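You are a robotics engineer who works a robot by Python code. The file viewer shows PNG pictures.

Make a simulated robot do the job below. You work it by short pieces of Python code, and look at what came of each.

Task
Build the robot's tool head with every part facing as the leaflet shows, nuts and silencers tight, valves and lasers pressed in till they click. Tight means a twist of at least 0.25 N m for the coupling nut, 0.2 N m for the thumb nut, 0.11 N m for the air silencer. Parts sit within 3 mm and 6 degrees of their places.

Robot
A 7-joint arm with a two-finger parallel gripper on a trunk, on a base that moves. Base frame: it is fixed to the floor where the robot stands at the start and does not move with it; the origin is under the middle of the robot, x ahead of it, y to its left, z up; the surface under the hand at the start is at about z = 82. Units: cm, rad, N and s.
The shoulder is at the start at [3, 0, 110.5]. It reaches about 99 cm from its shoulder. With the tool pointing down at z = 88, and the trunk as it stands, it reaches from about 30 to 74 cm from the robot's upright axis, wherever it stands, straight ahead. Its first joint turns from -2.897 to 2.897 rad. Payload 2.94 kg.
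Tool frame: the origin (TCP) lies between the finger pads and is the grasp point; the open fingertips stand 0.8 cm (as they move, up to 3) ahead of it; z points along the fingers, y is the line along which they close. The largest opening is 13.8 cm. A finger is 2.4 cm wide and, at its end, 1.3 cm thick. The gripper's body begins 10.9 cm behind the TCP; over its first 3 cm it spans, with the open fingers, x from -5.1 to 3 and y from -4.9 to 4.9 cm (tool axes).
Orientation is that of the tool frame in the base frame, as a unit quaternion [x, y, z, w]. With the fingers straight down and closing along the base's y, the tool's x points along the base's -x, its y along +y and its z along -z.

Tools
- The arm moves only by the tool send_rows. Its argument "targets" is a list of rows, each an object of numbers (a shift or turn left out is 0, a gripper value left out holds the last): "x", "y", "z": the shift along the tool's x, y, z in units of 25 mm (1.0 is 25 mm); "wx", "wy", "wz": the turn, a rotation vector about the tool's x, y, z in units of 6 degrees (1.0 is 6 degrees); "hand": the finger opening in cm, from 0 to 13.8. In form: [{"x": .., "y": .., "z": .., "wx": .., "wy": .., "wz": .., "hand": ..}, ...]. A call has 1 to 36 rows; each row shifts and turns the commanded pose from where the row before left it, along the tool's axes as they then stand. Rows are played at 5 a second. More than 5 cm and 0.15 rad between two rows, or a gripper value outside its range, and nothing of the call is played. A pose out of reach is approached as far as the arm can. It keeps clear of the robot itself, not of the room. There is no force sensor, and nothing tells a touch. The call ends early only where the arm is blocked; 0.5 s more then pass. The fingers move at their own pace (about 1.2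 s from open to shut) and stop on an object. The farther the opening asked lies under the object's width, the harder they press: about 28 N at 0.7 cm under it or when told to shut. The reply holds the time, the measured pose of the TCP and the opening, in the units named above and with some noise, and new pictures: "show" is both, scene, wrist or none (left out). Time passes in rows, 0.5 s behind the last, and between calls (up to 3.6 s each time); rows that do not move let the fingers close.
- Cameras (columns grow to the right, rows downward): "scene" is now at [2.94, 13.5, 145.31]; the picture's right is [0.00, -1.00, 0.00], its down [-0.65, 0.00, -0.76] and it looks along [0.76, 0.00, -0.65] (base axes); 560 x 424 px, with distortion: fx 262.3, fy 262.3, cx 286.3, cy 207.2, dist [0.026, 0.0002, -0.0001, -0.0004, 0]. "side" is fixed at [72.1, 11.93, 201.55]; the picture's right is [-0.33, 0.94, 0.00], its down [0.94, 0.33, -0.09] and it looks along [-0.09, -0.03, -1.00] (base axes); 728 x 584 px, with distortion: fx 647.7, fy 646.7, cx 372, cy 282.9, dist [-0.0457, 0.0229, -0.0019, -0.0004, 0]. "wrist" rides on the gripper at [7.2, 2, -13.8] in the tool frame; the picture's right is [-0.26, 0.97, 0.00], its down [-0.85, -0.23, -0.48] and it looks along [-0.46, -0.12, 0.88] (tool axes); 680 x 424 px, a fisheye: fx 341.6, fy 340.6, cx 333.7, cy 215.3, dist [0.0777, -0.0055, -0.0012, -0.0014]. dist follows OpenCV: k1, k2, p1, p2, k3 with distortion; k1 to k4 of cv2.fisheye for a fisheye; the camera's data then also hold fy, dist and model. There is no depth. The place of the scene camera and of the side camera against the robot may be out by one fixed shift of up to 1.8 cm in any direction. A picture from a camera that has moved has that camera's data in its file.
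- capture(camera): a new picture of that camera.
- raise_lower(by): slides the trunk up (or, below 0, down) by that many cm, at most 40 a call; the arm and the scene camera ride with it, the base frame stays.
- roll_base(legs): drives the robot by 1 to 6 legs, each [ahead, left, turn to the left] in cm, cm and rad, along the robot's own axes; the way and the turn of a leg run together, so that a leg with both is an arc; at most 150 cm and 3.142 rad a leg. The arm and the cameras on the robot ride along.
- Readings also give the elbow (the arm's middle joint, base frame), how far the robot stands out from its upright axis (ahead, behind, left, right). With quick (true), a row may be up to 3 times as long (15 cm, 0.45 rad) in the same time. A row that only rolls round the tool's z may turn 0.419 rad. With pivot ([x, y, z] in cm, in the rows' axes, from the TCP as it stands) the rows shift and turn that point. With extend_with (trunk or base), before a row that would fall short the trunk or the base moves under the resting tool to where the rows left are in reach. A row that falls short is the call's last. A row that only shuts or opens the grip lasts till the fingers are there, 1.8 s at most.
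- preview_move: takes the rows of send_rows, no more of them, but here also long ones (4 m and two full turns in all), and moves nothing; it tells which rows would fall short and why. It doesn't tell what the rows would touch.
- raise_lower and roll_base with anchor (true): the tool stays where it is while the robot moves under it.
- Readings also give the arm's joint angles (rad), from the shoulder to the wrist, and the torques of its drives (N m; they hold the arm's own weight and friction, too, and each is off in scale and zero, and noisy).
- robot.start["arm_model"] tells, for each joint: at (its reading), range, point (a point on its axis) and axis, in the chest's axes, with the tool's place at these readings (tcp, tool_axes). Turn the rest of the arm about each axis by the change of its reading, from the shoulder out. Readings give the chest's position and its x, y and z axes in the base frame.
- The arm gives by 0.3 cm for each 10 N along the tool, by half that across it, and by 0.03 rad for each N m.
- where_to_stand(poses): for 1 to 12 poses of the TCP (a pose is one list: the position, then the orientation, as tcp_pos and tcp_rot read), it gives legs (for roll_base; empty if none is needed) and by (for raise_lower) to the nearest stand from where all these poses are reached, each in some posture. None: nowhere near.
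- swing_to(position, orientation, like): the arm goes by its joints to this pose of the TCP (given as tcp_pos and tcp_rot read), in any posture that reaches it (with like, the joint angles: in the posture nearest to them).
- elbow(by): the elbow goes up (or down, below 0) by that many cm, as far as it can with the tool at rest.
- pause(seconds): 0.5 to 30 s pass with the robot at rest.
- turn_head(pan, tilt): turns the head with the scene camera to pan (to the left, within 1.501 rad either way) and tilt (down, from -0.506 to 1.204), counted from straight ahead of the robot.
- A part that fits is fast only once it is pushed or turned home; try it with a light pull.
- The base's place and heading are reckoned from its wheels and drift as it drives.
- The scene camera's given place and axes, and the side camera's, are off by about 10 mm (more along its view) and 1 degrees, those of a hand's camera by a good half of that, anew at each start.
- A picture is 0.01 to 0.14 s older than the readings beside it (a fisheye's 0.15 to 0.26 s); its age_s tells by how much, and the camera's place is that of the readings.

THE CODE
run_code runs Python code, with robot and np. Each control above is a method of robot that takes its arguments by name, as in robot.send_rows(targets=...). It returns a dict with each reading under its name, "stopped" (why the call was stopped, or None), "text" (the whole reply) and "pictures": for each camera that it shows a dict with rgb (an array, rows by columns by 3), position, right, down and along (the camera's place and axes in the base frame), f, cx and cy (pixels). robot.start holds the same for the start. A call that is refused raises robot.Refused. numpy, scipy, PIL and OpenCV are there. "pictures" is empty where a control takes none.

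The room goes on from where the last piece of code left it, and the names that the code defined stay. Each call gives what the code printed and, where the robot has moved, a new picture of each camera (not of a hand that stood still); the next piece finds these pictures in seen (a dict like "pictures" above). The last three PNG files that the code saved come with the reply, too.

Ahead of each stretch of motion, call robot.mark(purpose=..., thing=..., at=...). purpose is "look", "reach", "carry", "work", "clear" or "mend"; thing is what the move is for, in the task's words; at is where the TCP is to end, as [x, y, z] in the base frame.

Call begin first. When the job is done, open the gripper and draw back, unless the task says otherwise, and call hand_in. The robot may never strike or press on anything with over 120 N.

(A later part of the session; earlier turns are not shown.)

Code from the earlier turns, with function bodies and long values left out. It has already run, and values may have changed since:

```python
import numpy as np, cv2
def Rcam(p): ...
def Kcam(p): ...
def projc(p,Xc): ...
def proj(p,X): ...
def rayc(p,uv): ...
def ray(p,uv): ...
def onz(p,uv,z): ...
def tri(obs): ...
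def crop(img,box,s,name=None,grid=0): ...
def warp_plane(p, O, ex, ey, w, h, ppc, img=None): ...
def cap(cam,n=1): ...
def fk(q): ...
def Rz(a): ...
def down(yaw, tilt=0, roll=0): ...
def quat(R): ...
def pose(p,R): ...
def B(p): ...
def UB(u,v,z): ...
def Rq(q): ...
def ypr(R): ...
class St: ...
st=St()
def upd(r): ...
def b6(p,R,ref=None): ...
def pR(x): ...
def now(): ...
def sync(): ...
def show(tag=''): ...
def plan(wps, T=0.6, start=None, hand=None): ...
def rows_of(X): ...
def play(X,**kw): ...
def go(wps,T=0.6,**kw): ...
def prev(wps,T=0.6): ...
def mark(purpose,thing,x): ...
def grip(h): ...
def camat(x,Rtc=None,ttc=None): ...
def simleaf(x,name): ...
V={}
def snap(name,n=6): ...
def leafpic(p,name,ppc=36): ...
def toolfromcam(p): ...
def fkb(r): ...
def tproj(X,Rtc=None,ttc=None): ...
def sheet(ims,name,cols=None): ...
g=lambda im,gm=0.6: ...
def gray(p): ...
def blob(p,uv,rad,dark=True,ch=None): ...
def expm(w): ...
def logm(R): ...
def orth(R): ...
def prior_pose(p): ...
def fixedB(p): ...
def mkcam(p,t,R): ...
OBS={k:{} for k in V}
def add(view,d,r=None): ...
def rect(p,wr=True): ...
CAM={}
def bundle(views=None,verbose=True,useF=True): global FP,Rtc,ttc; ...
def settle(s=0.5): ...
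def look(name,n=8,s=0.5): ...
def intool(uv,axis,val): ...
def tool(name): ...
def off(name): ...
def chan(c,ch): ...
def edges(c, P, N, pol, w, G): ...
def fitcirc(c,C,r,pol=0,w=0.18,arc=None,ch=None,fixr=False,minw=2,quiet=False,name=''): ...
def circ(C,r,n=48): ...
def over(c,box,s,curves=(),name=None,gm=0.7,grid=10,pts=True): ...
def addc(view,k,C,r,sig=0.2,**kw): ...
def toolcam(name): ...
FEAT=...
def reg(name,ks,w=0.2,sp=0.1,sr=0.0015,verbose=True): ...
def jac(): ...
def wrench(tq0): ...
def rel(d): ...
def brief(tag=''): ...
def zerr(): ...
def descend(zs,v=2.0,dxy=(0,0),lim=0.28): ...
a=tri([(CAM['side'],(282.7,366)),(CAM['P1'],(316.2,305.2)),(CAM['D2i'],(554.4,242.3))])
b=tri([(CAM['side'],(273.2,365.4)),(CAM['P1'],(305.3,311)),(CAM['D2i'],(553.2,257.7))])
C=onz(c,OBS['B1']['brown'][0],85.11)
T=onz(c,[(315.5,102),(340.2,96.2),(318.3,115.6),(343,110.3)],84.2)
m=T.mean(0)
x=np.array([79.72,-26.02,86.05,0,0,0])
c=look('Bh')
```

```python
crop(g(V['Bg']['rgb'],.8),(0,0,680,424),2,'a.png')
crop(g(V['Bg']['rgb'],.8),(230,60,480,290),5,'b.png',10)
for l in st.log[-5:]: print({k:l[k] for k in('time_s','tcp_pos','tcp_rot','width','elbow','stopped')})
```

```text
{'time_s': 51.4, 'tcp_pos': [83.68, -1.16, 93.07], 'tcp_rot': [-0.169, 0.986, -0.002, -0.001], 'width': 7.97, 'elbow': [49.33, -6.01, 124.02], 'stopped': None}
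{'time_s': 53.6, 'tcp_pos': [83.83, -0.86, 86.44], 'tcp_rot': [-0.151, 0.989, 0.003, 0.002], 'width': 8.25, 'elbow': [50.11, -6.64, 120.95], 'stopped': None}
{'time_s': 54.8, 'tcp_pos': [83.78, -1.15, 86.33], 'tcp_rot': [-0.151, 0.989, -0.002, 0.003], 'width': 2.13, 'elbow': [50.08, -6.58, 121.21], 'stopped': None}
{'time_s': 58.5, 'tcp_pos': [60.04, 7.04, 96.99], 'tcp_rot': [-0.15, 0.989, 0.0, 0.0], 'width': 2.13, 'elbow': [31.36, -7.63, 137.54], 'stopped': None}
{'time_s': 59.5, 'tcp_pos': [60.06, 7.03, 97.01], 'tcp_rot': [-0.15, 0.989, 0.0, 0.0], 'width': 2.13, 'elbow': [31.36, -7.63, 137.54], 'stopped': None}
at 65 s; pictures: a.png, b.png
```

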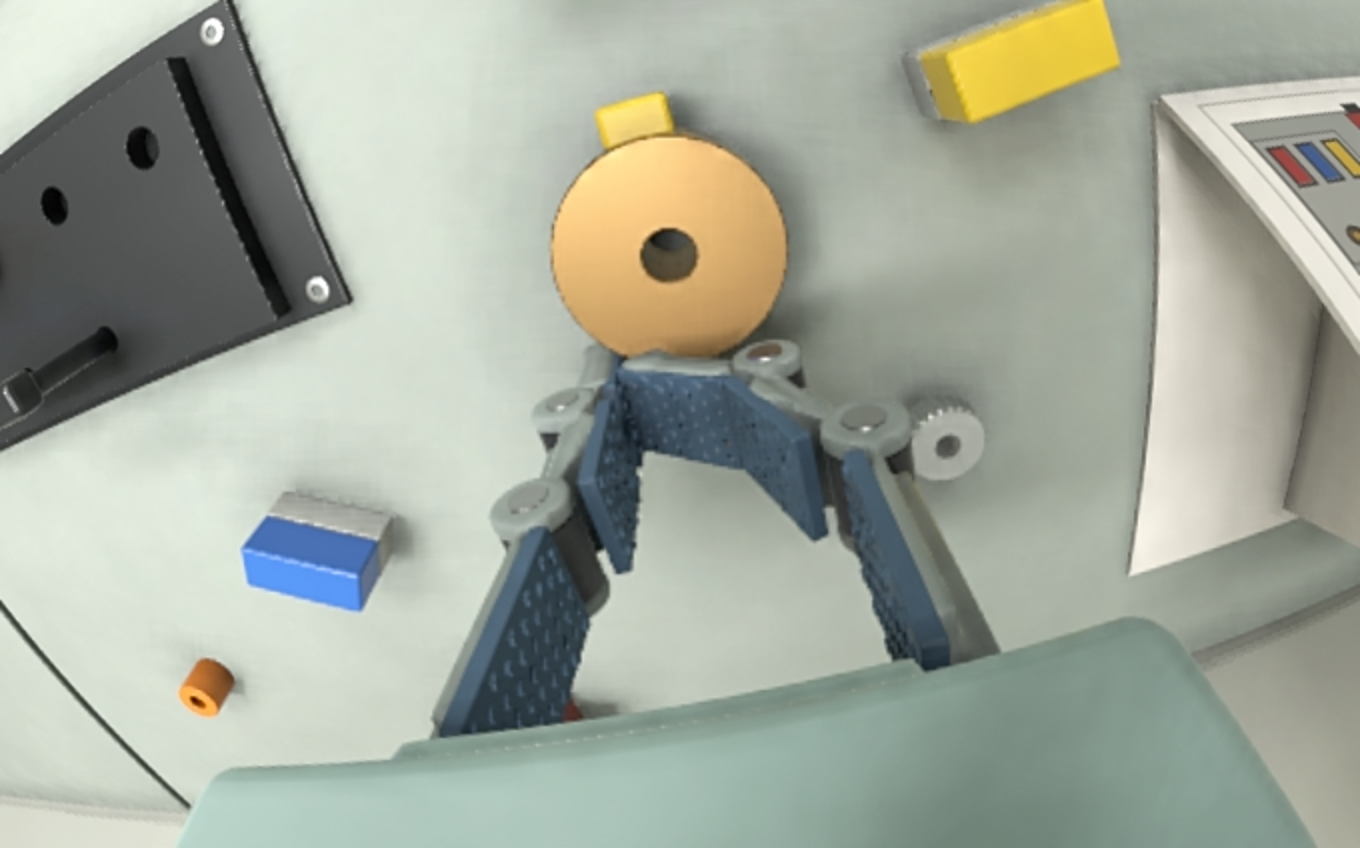

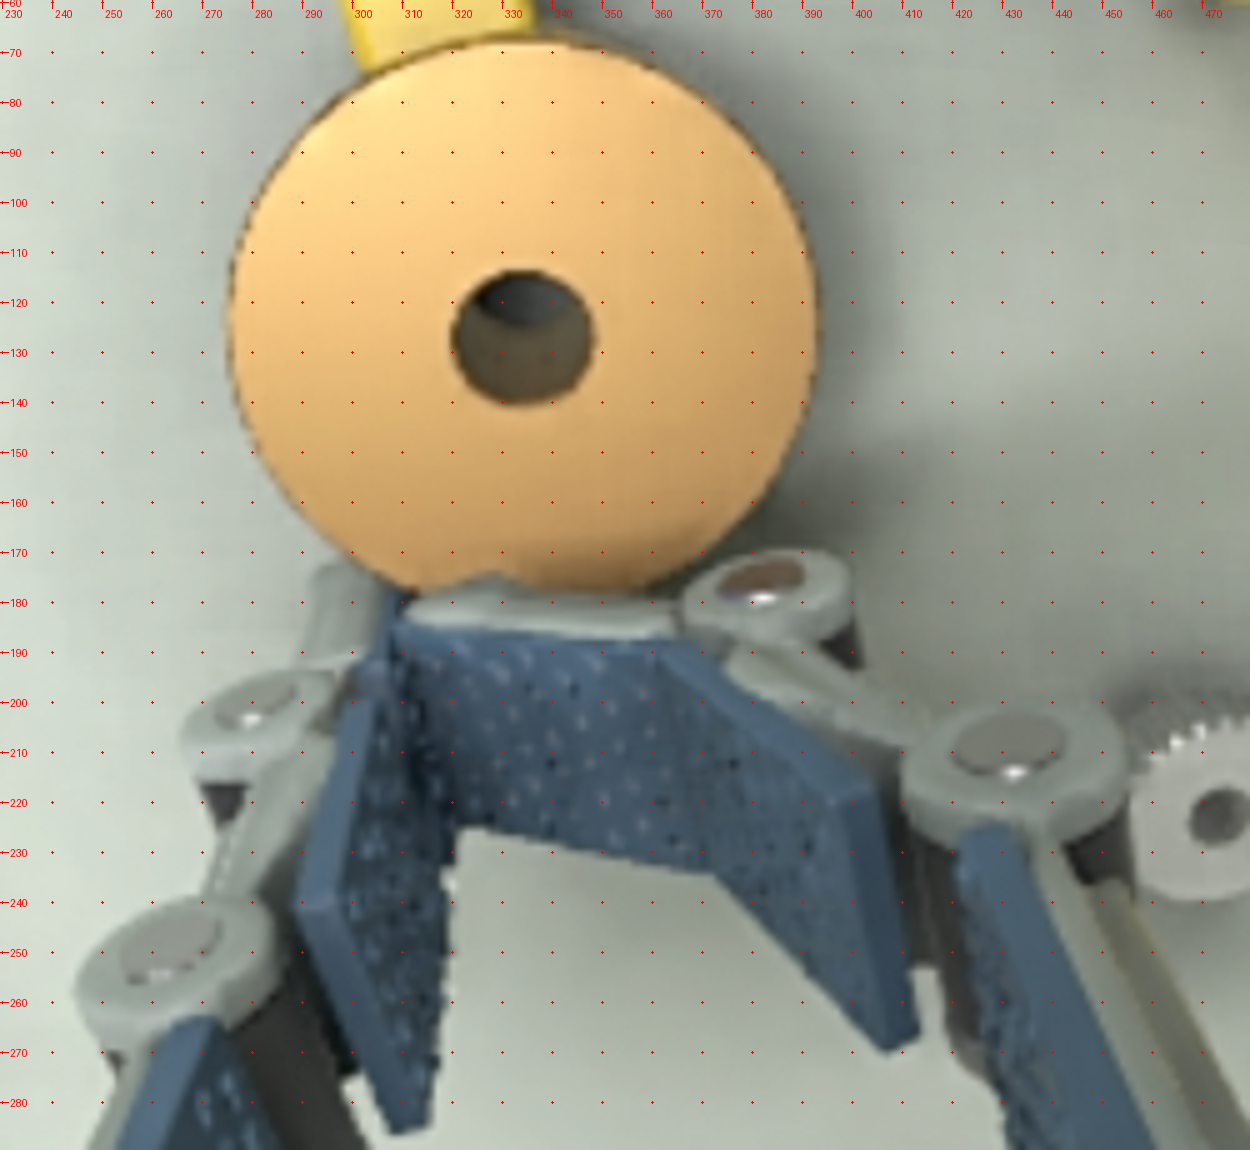

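```python
def sidecam(n=4):
    p=cap('side',n); c=dict(CAM['side']); c['rgb']=p['rgb']; c.pop('ov',None); return c
sc=sidecam()
C,_=fitcirc(sc,onz(sc,(283.5,369),85.14),2.85,pol=0,w=.35,arc=[(0,150),(215,360)])
C2,_=fitcirc(CAM['Bg'],onz(CAM['Bg'],(334,127),85.14),.68,pol=1)
T=onz(CAM['Bg'],[(298,56),(333,46.5)],84.2); m=T.mean(0); yaw=np.degrees(np.arctan2(C2[1]-m[1],C2[0]-m[0])); print(T,yaw)
over(sc,(255,335,360,400),10,[],'b.png')
mark('mend','brown coupling body',[C[0],C[1],86.05])
go([([C[0],C[1],92,yaw,0,0],16,9.0)]); c=look('B2'); show()
over(c,(200,60,480,300),5,[circ(C,2.9)],'a.png')
```

```text
circ  [ 76.299 -24.937  85.14 ] dia 5.695 n 75 mad 0.01
circ  [ 76.415 -25.371  85.14 ] dia 1.39 n 72 mad 0.008
[[ 72.69327808 -26.13826371  84.2       ]
 [ 72.72321735 -24.40056739  84.2       ]] -1.5707936085882117
 t 72.9 at [76.35, -24.9, 92.18, -1.43, -0.03, -0.23] err [0.05, 0.04, 0.18, 0.14, -0.03, -0.23] w 9.04 stop None
   q [1.16, 1.08, 1.14, 1.32, -0.98, 1.33, 0.0] tq [0.76, -20.3, 6.77, -4.45, 0.11, -0.23, -0.05] chest z 110.5
at 73 s; pictures: scene, wrist, side, b.png, a.png
```

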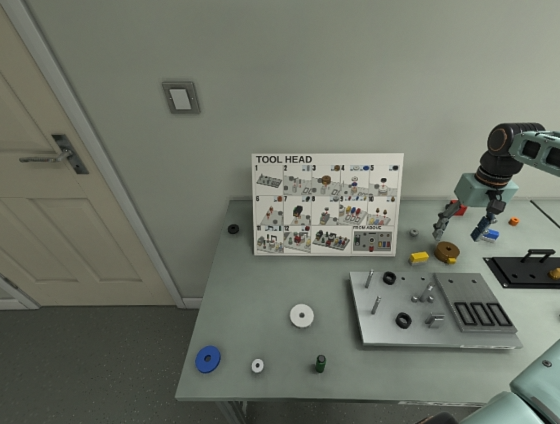

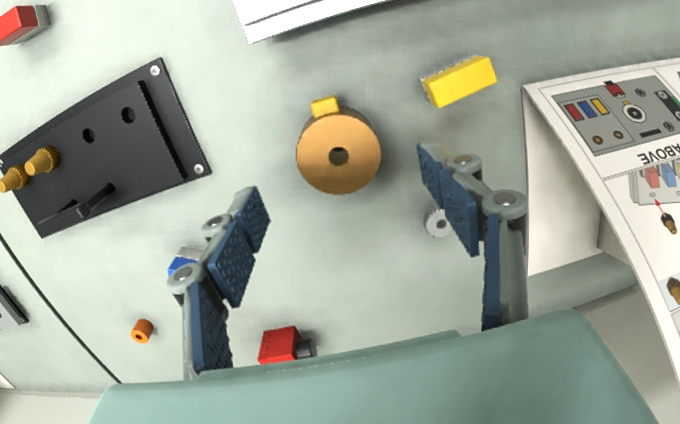

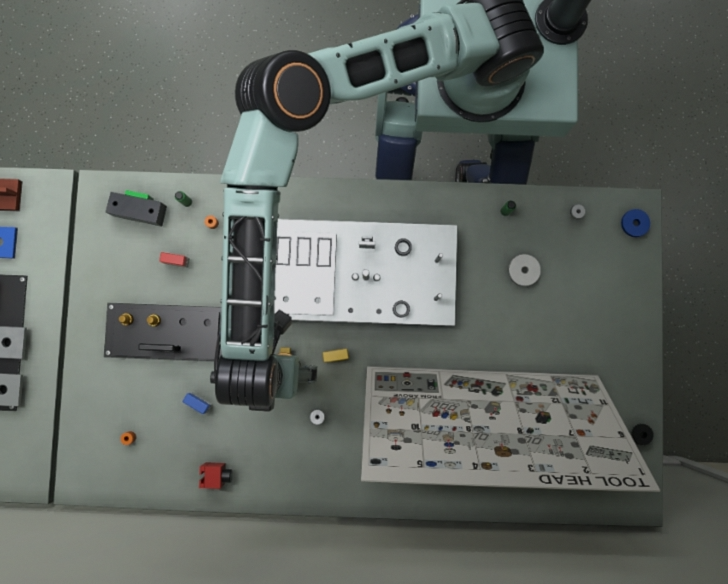

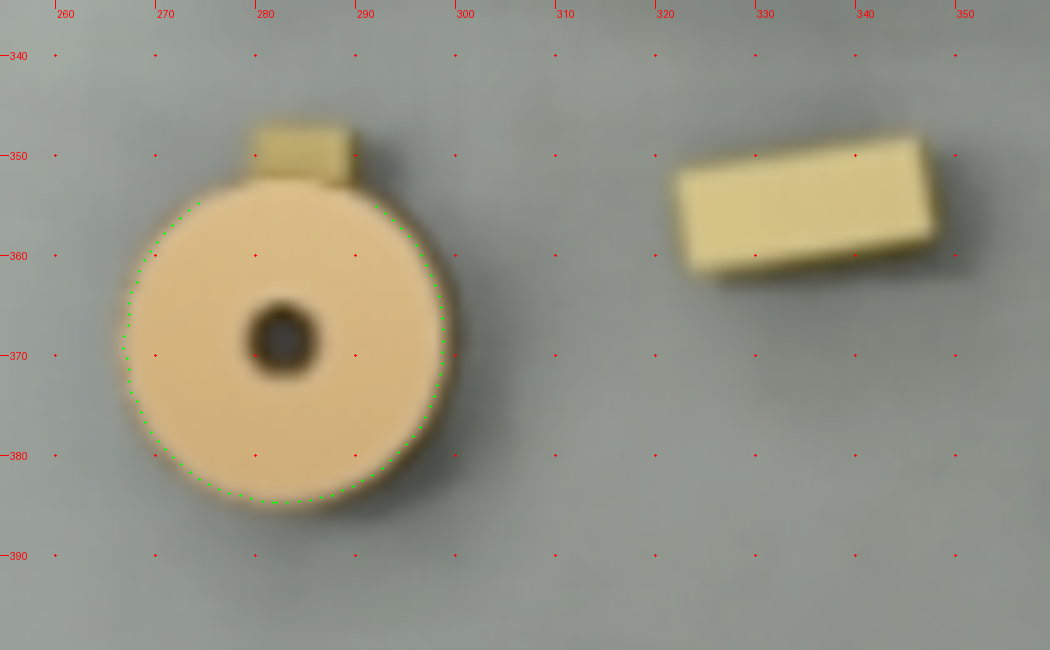

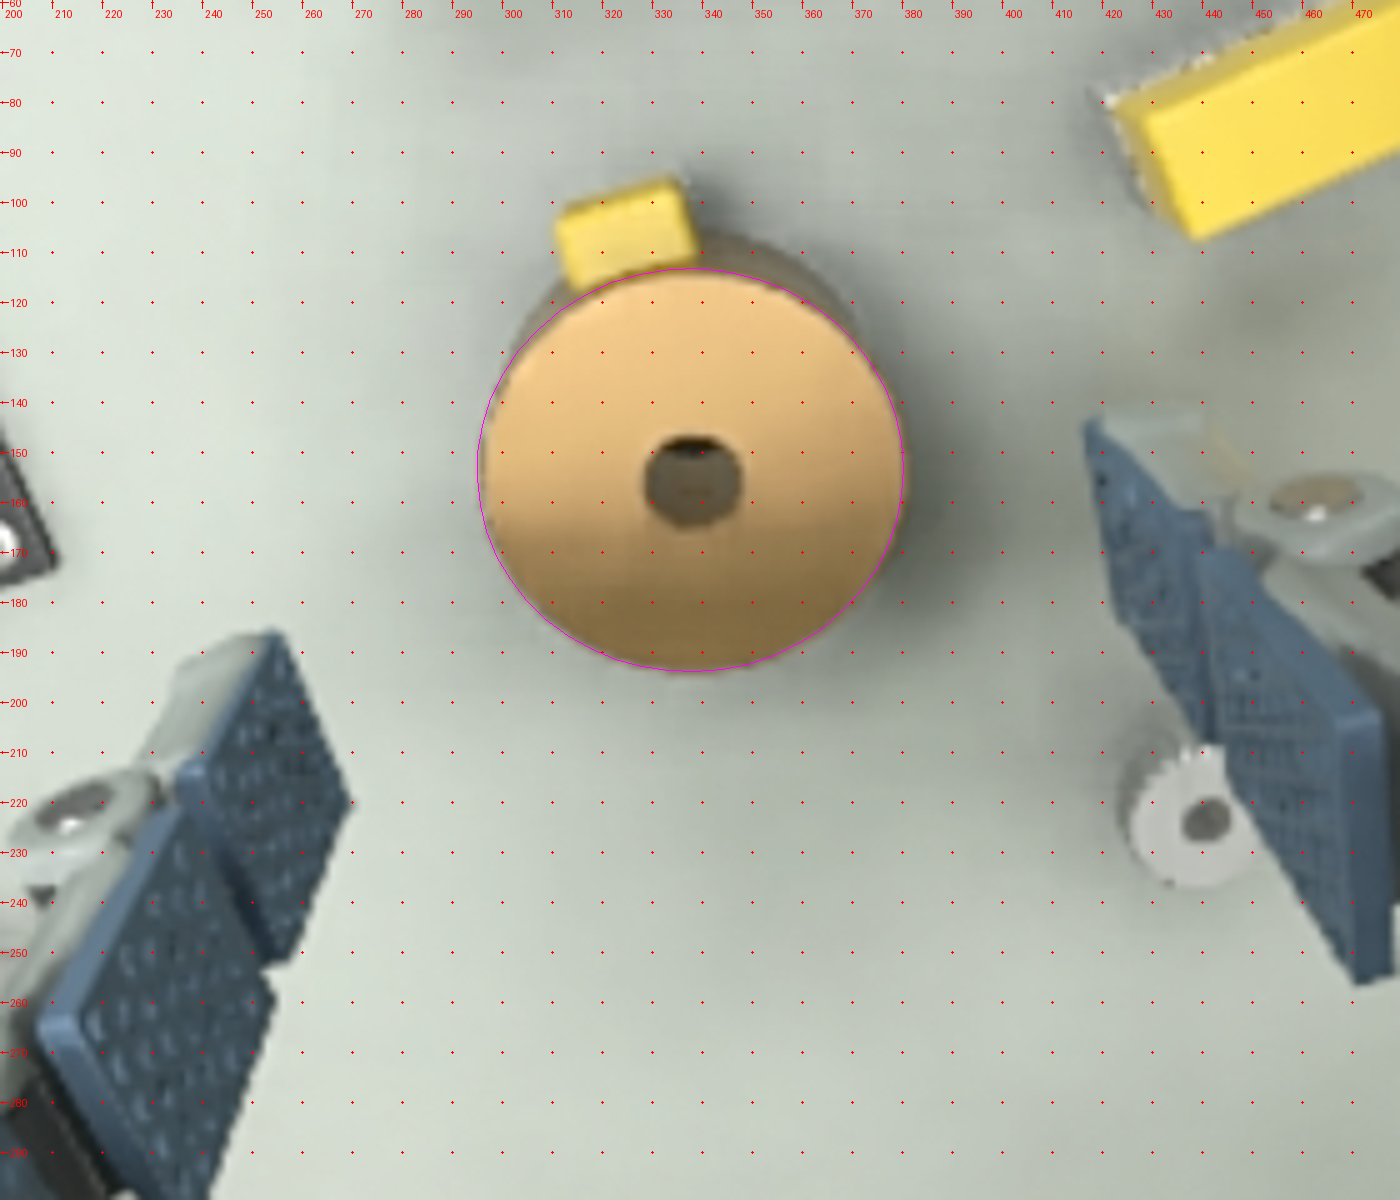

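```python
c=CAM['B2']
C,_=fitcirc(c,onz(c,(338,155.7),85.14),.68,pol=1)
T=onz(c,[(310.3,103.5),(335.2,96),(313.8,118),(339,110.5)],84.2); m=T.mean(0); yaw=np.degrees(np.arctan2(C[1]-m[1],C[0]-m[0])); print(yaw, np.degrees(np.arctan2(-(T[1,0]+T[3,0]-T[0,0]-T[2,0]),T[1,1]+T[3,1]-T[0,1]-T[2,1])),off('B2'))
x=np.array([C[0]-.02,C[1]-.02,86.05,round(yaw,1),0,0])
go([(x,6)]); show(); c=look('B3',s=0)
over(c,(200,60,480,300),5,[circ(C,2.9)],'a.png')
```

```text
circ  [ 76.359 -24.909  85.14 ] dia 1.37 n 72 mad 0.011
-0.8047869150570712 -0.20091977680201076 [ 0.05156705  0.06632295  0.22546957  0.17867694 -0.07525465 -0.19642106]
 t 74.8 at [76.36, -25.05, 86.06, -0.86, -0.13, -0.1] err [0.02, -0.12, 0.01, -0.06, -0.13, -0.1] w 9.04 stop None
   q [1.15, 1.17, 1.09, 1.34, -1.04, 1.24, 0.03] tq [0.1, -20.95, 6.83, -4.64, 0.19, -0.19, -0.07] chest z 110.39
at 75 s; pictures: scene, wrist, side, a.png
```

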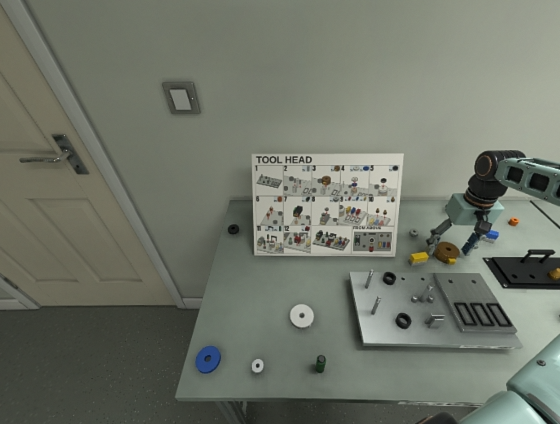

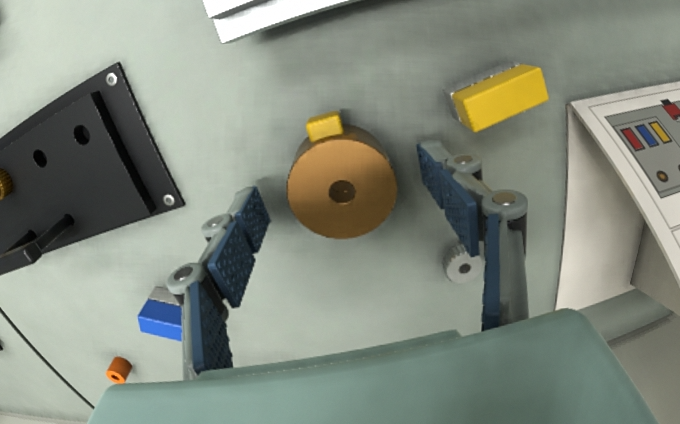

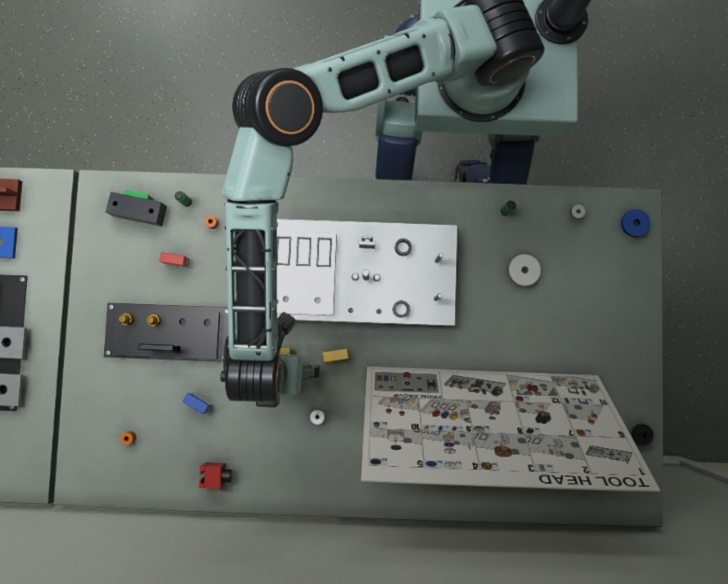

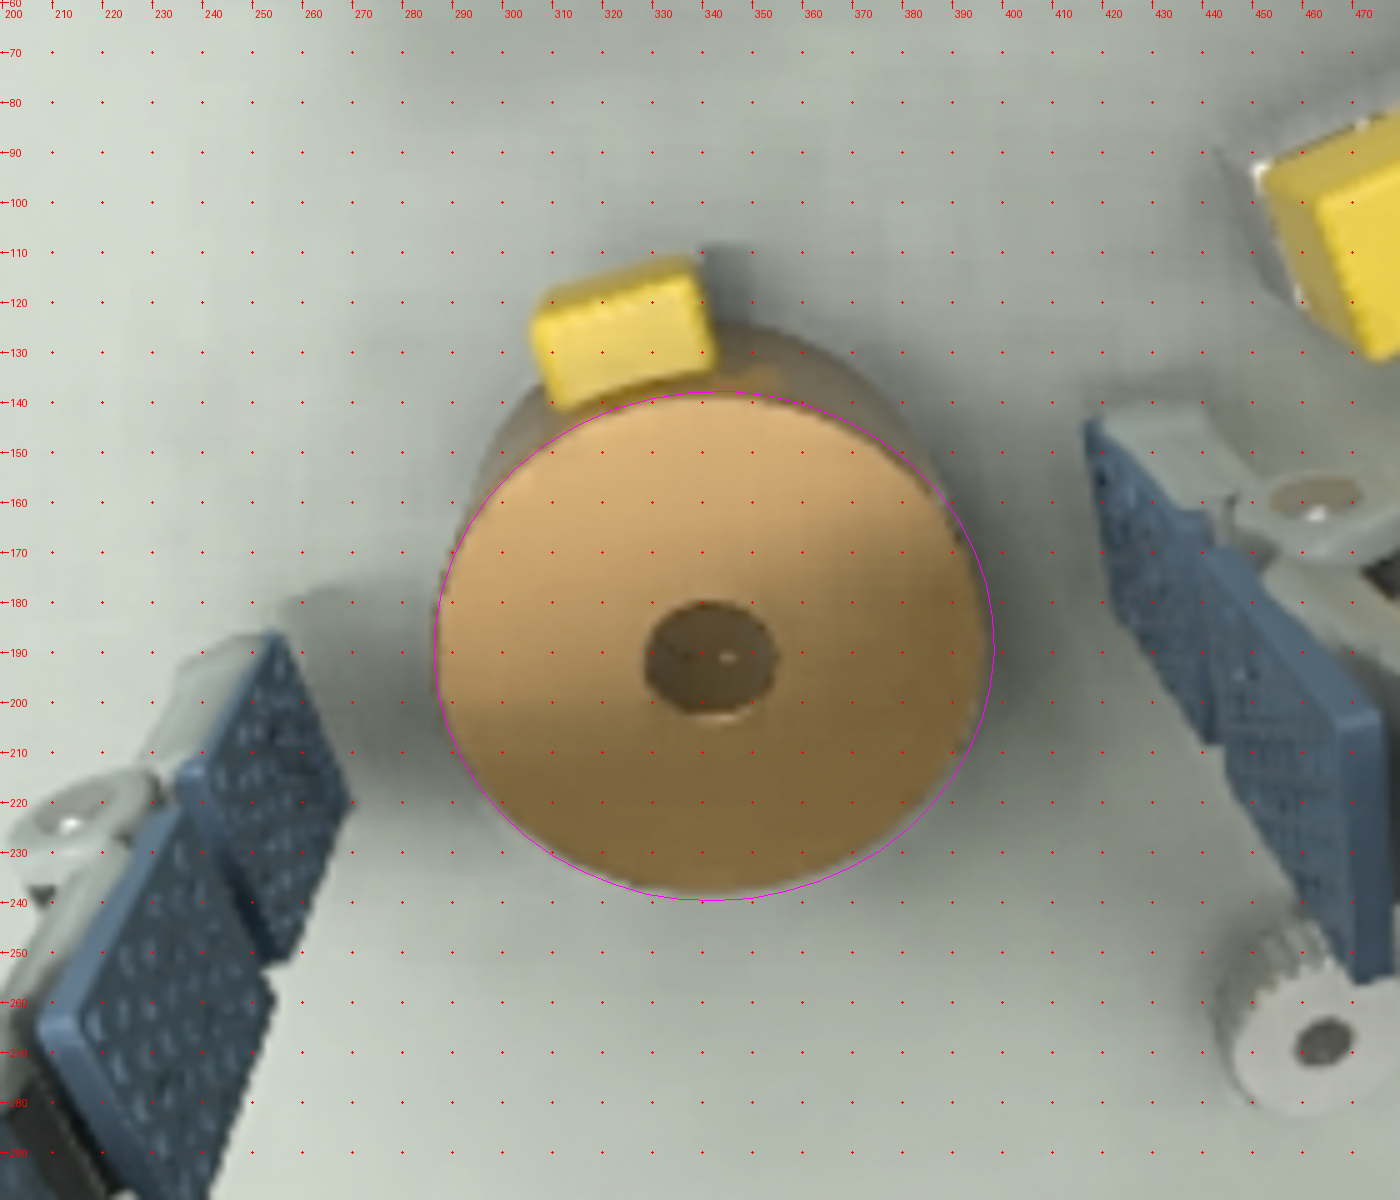

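```python
grip(4.9); show('grip'); c=look('Bg')
tc=toolcam('Bg')
H,_=fitcirc(tc,[0,0,0.92],.68,pol=1,w=.3); fitcirc(tc,H,2.85,pol=0,w=.25,arc=[(-40,40),(140,220)])
over(tc,(240,90,440,270),6,[circ(H,2.85),circ(H,.68)],'a.png')
```

```text
grip t 75.8 at [76.38, -25.0, 86.09, -0.86, -0.13, -0.1] err [0.04, -0.08, 0.04, -0.06, -0.13, -0.1] w 5.81 stop None
   q [1.15, 1.17, 1.09, 1.34, -1.04, 1.24, 0.03] tq [1.15, -20.07, 6.49, -4.8, -0.03, -0.06, -0.09] chest z 110.39
circ  [ 0.041 -0.014  0.92 ] dia 1.383 n 72 mad 0.016
circ  [0.018 0.003 0.92 ] dia 5.704 n 40 mad 0.012
at 76 s; pictures: scene, wrist, side, a.png
```

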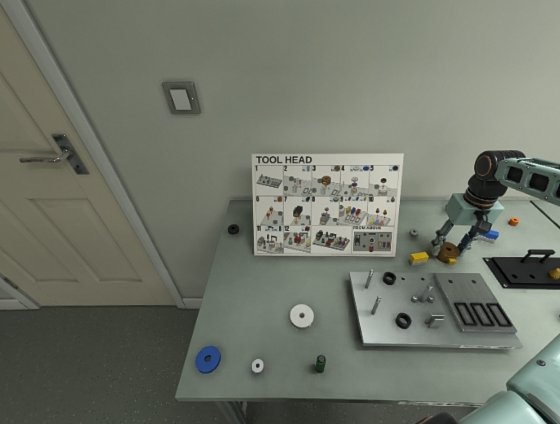

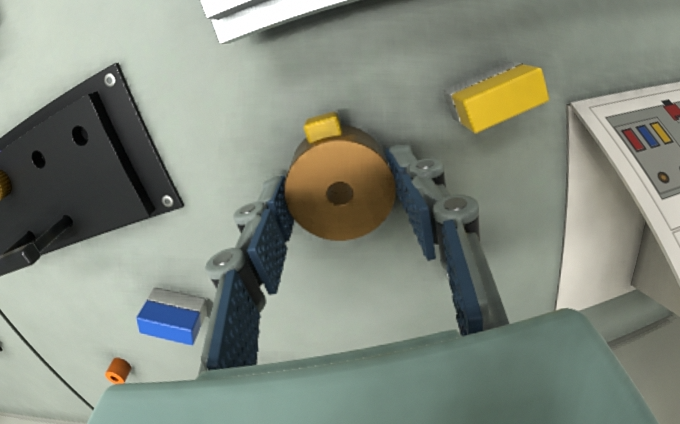

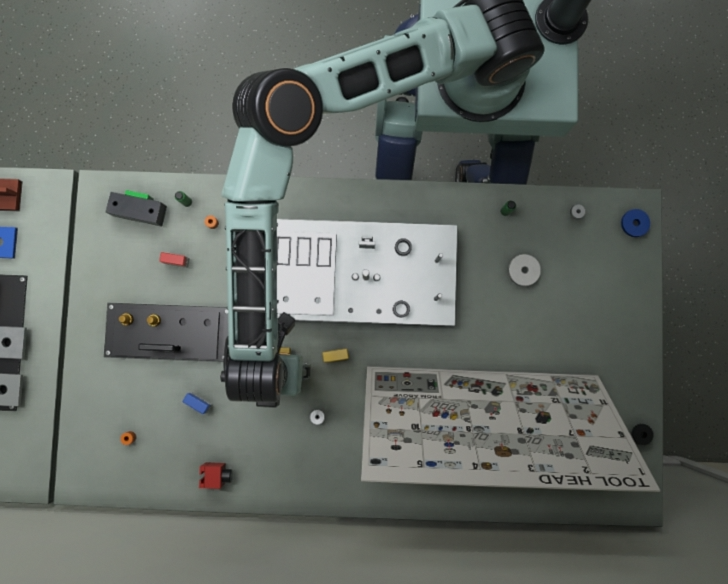

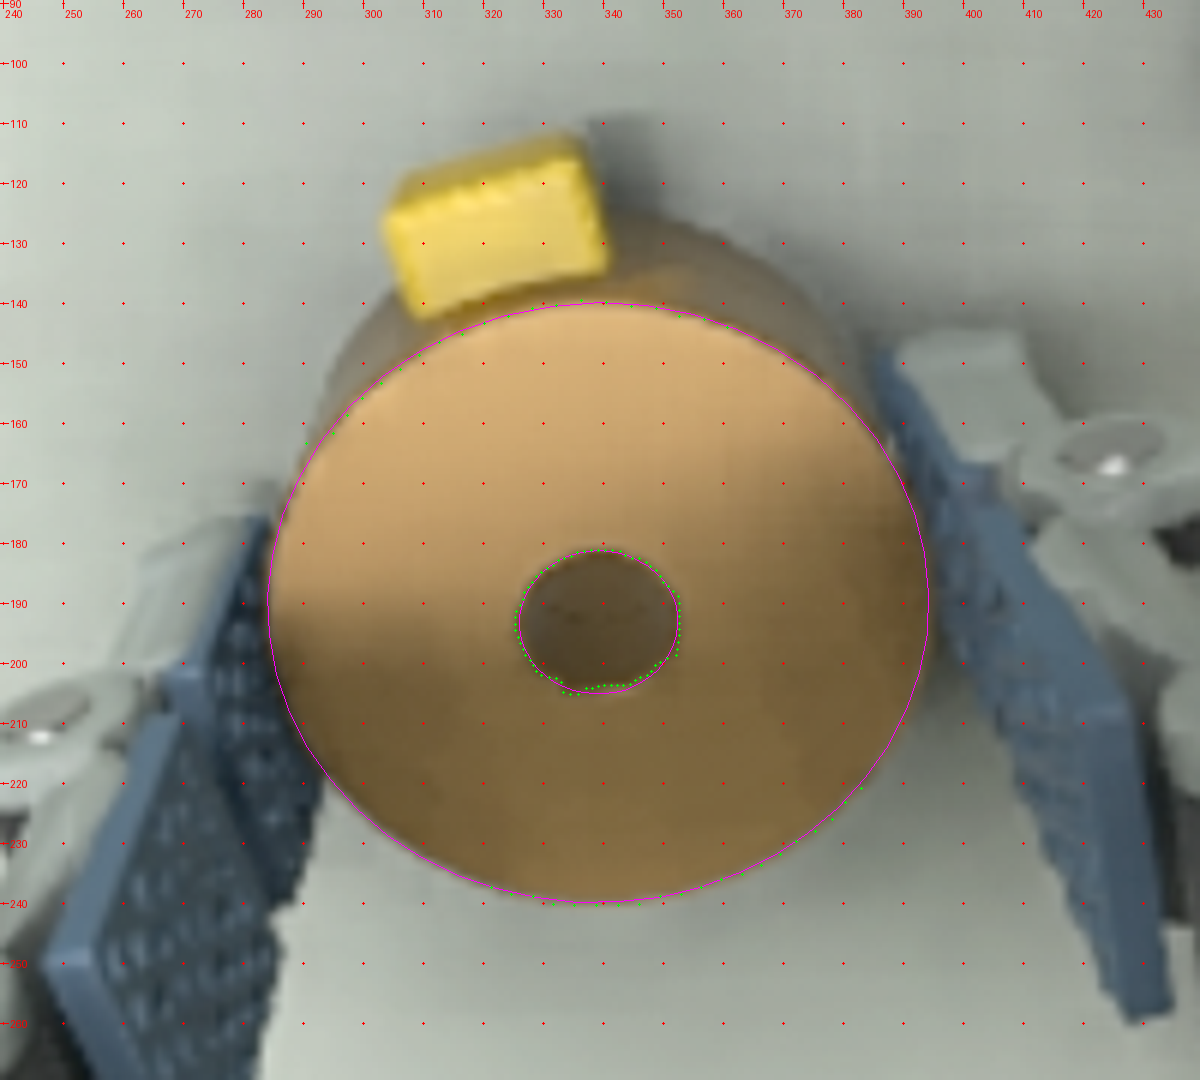

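```python
for k in('rN','rF','sL','sR'): addc('Bh',k,FEAT[k][0],FEAT[k][1],pol=1)
mark('carry','brown coupling body',[59.49,-10.98,89.9])
go([(rel([0,0,4]),8),([71,-20,97.6,0,0,0],15),([59.49,-10.95,97.8,0,0,0],15),([59.49,-10.9,96.65,0,0,0],4)]); c=look('Bh2'); show()
t,R=reg('Bh2',['rN','sL','sR'],w=.25)
tc=toolcam('Bh2'); H,_=fitcirc(tc,[0,0,0.92],.68,pol=1,w=.3); H2,_=fitcirc(tc,H,2.85,pol=0,w=.25,arc=[(-40,40),(140,220)])
print('bore',t+R@np.r_[H[:2],3.92]); T=onz(tc,[(302.6,125),(336.3,115.2),(307.8,143.4),(341.3,134.5)],1.86); print(T, np.degrees(np.arctan2(T.mean(0)[1]-H[1],T.mean(0)[0]-H[0])))
over(CAM['Bh2'],(180,0,520,300),4,[circ(FEAT[k][0],FEAT[k][1]) for k in FEAT],'a.png',grid=20)
```

```text
circ Bh:rN [53.954 -4.55  87.6  ] dia 2.26 n 72 mad 0.011
circ Bh:rF [64.901 -4.567 87.55 ] dia 2.25 n 59 mad 0.029
circ Bh:sL [ 63.978 -19.258  87.36 ] dia 1.067 n 72 mad 0.012
circ Bh:sR [ 63.97  -24.861  87.36 ] dia 1.067 n 72 mad 0.009
 t 80.3 at [59.41, -10.82, 96.81, 0.19, -0.1, 0.13] err [-0.08, 0.08, 0.16, 0.19, -0.1, 0.13] w 5.81 stop None
   q [1.66, 0.71, 1.49, 2.13, -0.81, 1.1, 0.25] tq [0.65, -10.09, 5.78, -6.24, 0.12, -0.19, -0.08] chest z 110.35
reg Bh2 d [ 0.08 -0.03 -0.06] [ 0.   -0.01 -0.02] res {'rN': [-0.1, 0.1], 'sL': [0.5, 0.1], 'sR': [-0.3, -0.2]} dr [ 0.01 -0.01  0.05]
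   tool [ 59.463 -10.899  96.792] [ 0.14 -0.05  0.09] off [-0.03  0.    0.14  0.14 -0.05  0.09]
circ  [ 0.028 -0.011  0.92 ] dia 1.385 n 72 mad 0.013
circ  [ 0.014 -0.004  0.92 ] dia 5.71 n 40 mad 0.007
bore [ 59.43176636 -10.90469032  92.87187862]
[[ 3.78716881 -0.88759708  1.86      ]
 [ 3.80824209  0.87037782  1.86      ]
 [ 2.78878345 -0.92259371  1.86      ]
 [ 2.77945172  0.84875023  1.86      ]] -0.19944644162509512
at 80 s; pictures: scene, wrist, side, a.png
```

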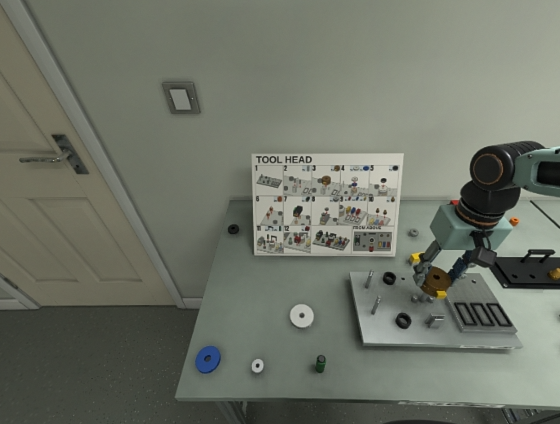

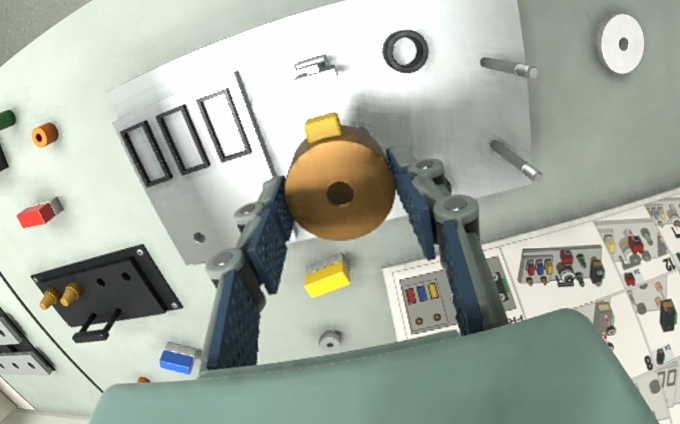

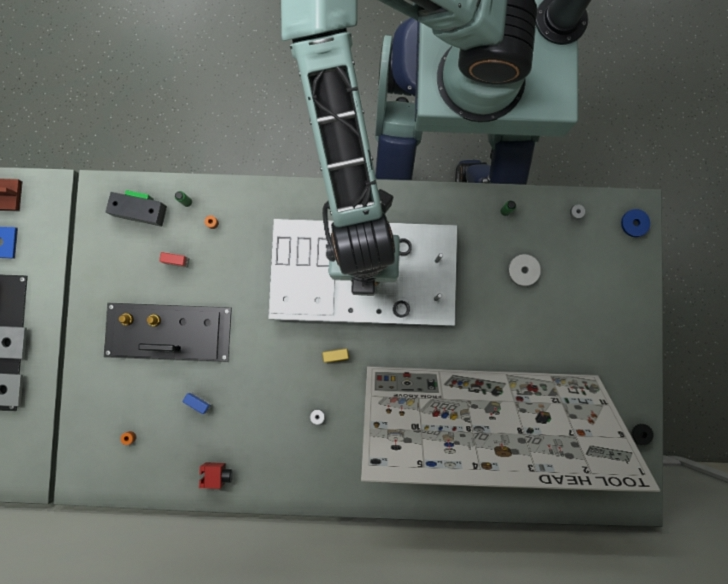

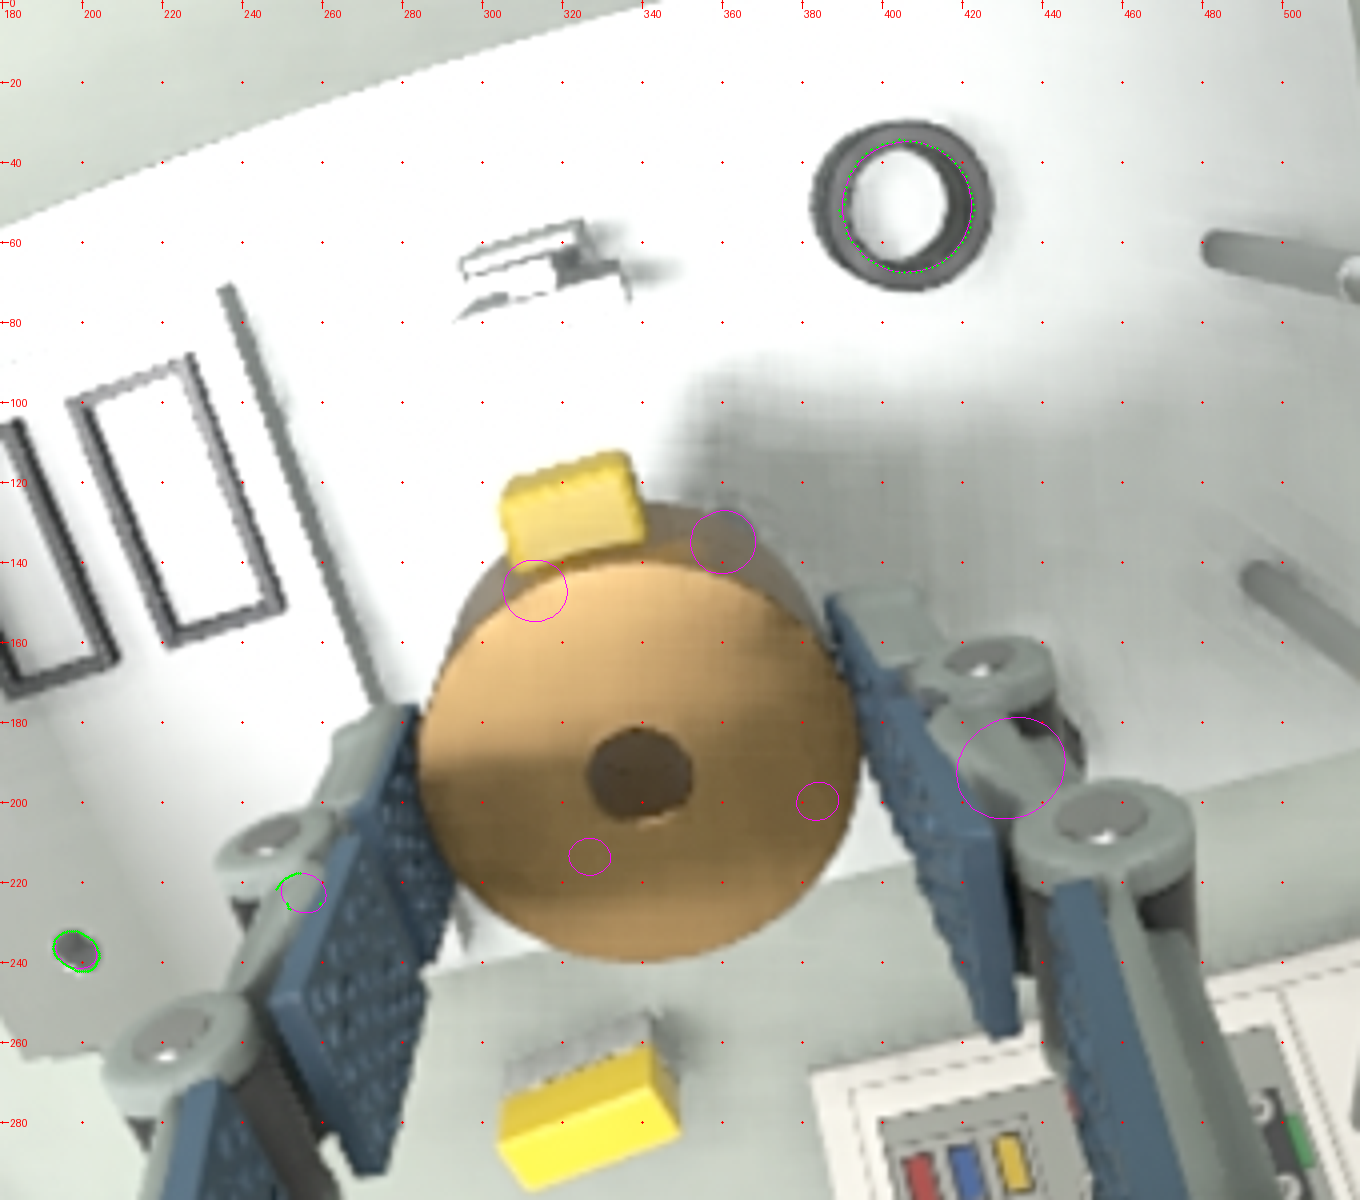

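```python
FEAT['sL']=([63.99,-19.26,87.36],.53,1); FEAT['sR']=([63.98,-24.86,87.36],.53,1)
TQ0=st.tq.copy()
k=descend([95.45],dxy=(.06,-.08),lim=.35)
if k is None: k=descend([90.5],v=4,lim=.35)
if k is None: k=descend([89.55],v=2)
c=look('Bk'); t,R=reg('Bk',['rN'])
over(CAM['Bk'],(180,0,520,300),4,[circ(FEAT[k][0],FEAT[k][1]) for k in FEAT],'a.png',grid=20)
```

```text
z95.45 at [59.54, -11.12, 95.52, 0.19] err [-0.01, -0.14, 0.07, 0.19, -0.1, 0.13] w 5.81 F [1.0, -1.2, 0.7, 0.9, 0.2, 0.1] tq7 -0.07 
z90.5 at [59.45, -11.05, 90.8, 0.19] err [-0.1, -0.07, 0.3, 0.19, 0.02, 0.11] w 5.81 F [4.8, 0.8, -1.1, 0.9, 1.2, 0.1] tq7 -0.14 
z89.55 at [59.62, -10.84, 90.09, 0.06] err [0.07, 0.14, 0.54, 0.06, 0.1, -0.13] w 5.81 F [0.9, -0.1, 11.9, 1.4, 0.6, 0.2] tq7 -0.17 
reg Bk d [-0.13 -0.13 -0.01] [-0.01  0.    0.02] res {'rN': [-0.0, -0.0]} dr [-0.01]
   tool [ 59.52  -11.02   90.053] [ 0.06  0.05 -0.15] off [-0.03 -0.04  0.5   0.06  0.05 -0.15]
at 85 s; pictures: scene, wrist, side, a.png
```

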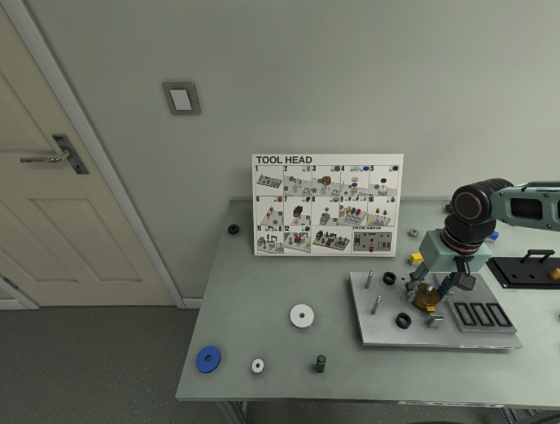

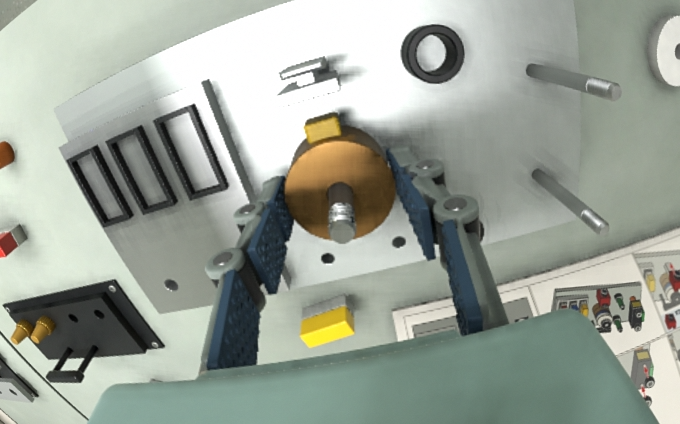

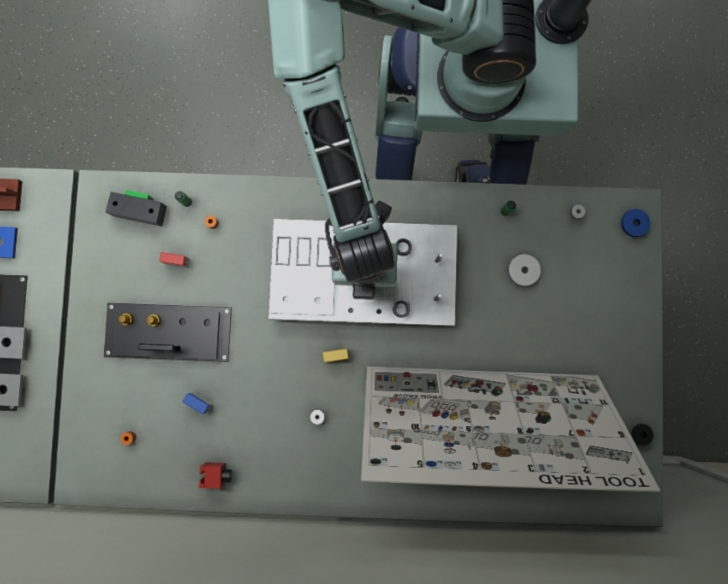

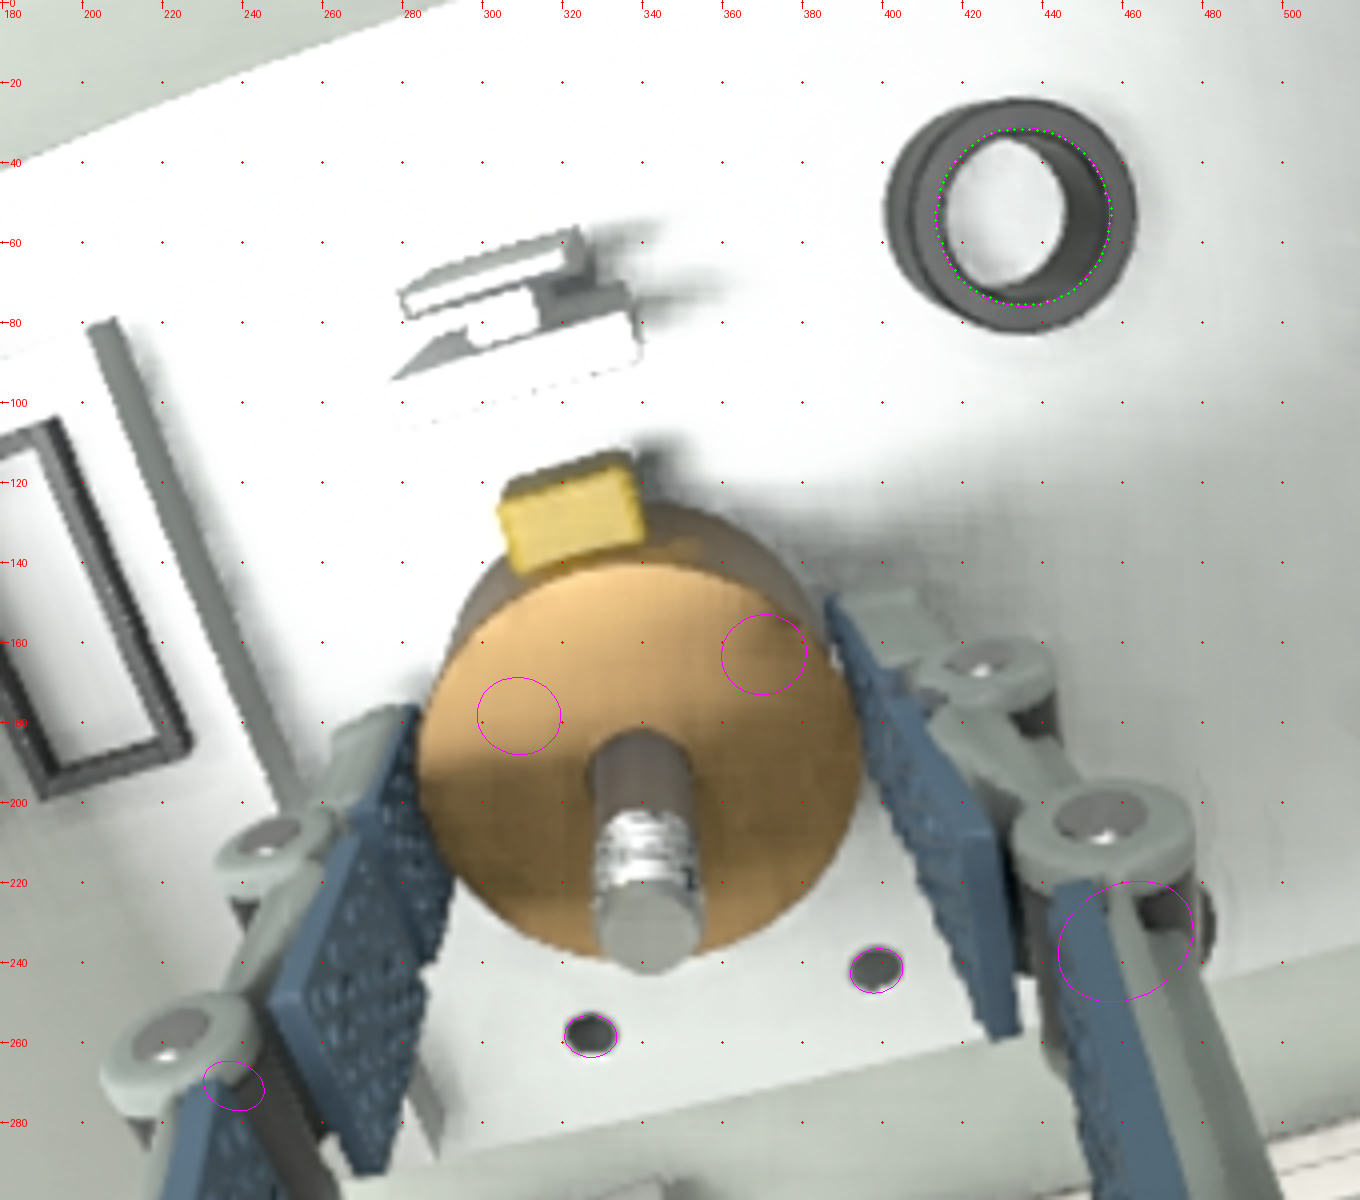

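```python
t,R=reg('Bk',['rN','hL','hR','sR'])
c=CAM['Bk']; r=ray(c,(341.7,232.3))[0]; s=(np.array([59.49,-10.98])-c['position'][:2])@r[:2]/(r[:2]@r[:2]); print('stud top',c['position']+s*r)
print('tips 5.8',intool((385.3,148),0,1.2),intool((283.3,175.3),0,1.2))
add('A0',dict(black=(426,245.5)))
sheet([over(CAM['side'],(612,200,660,248),9),over(CAM['start'],(485,22,537,74),8),over(CAM['A0'],(343,0,395,40),8),over(CAM['side'],(620,412,668,460),9),over(CAM['A0'],(405,225,447,267),10,gm=.45),over(CAM['L1'],(510,40,560,90),8,gm=.45),over(CAM['Bh2'],(590,5,655,80),6),over(CAM['A0'],(220,92,272,144),8),over(CAM['side'],(502,247,550,295),9)],'a.png',3)
```

```text
reg Bk d [-0.13 -0.14  0.03] [ 0.01 -0.03  0.02] res {'rN': [-0.1, -0.1], 'hL': [0.1, 0.1], 'hR': [0.0, 0.1], 'sR': [-0.1, -0.1]} dr [-0.    0.01  0.   -0.01]
   tool [ 59.518 -11.029  90.103] [ 0.06  0.08 -0.13] off [-0.03 -0.05  0.55  0.06  0.08 -0.13]
stud top [ 59.48672436 -10.99403465  93.01126461]
tips 5.8 [1.2        2.91545635 2.71962004] [ 1.2        -2.91214504  2.61882198]
at 85 s; pictures: a.png
```

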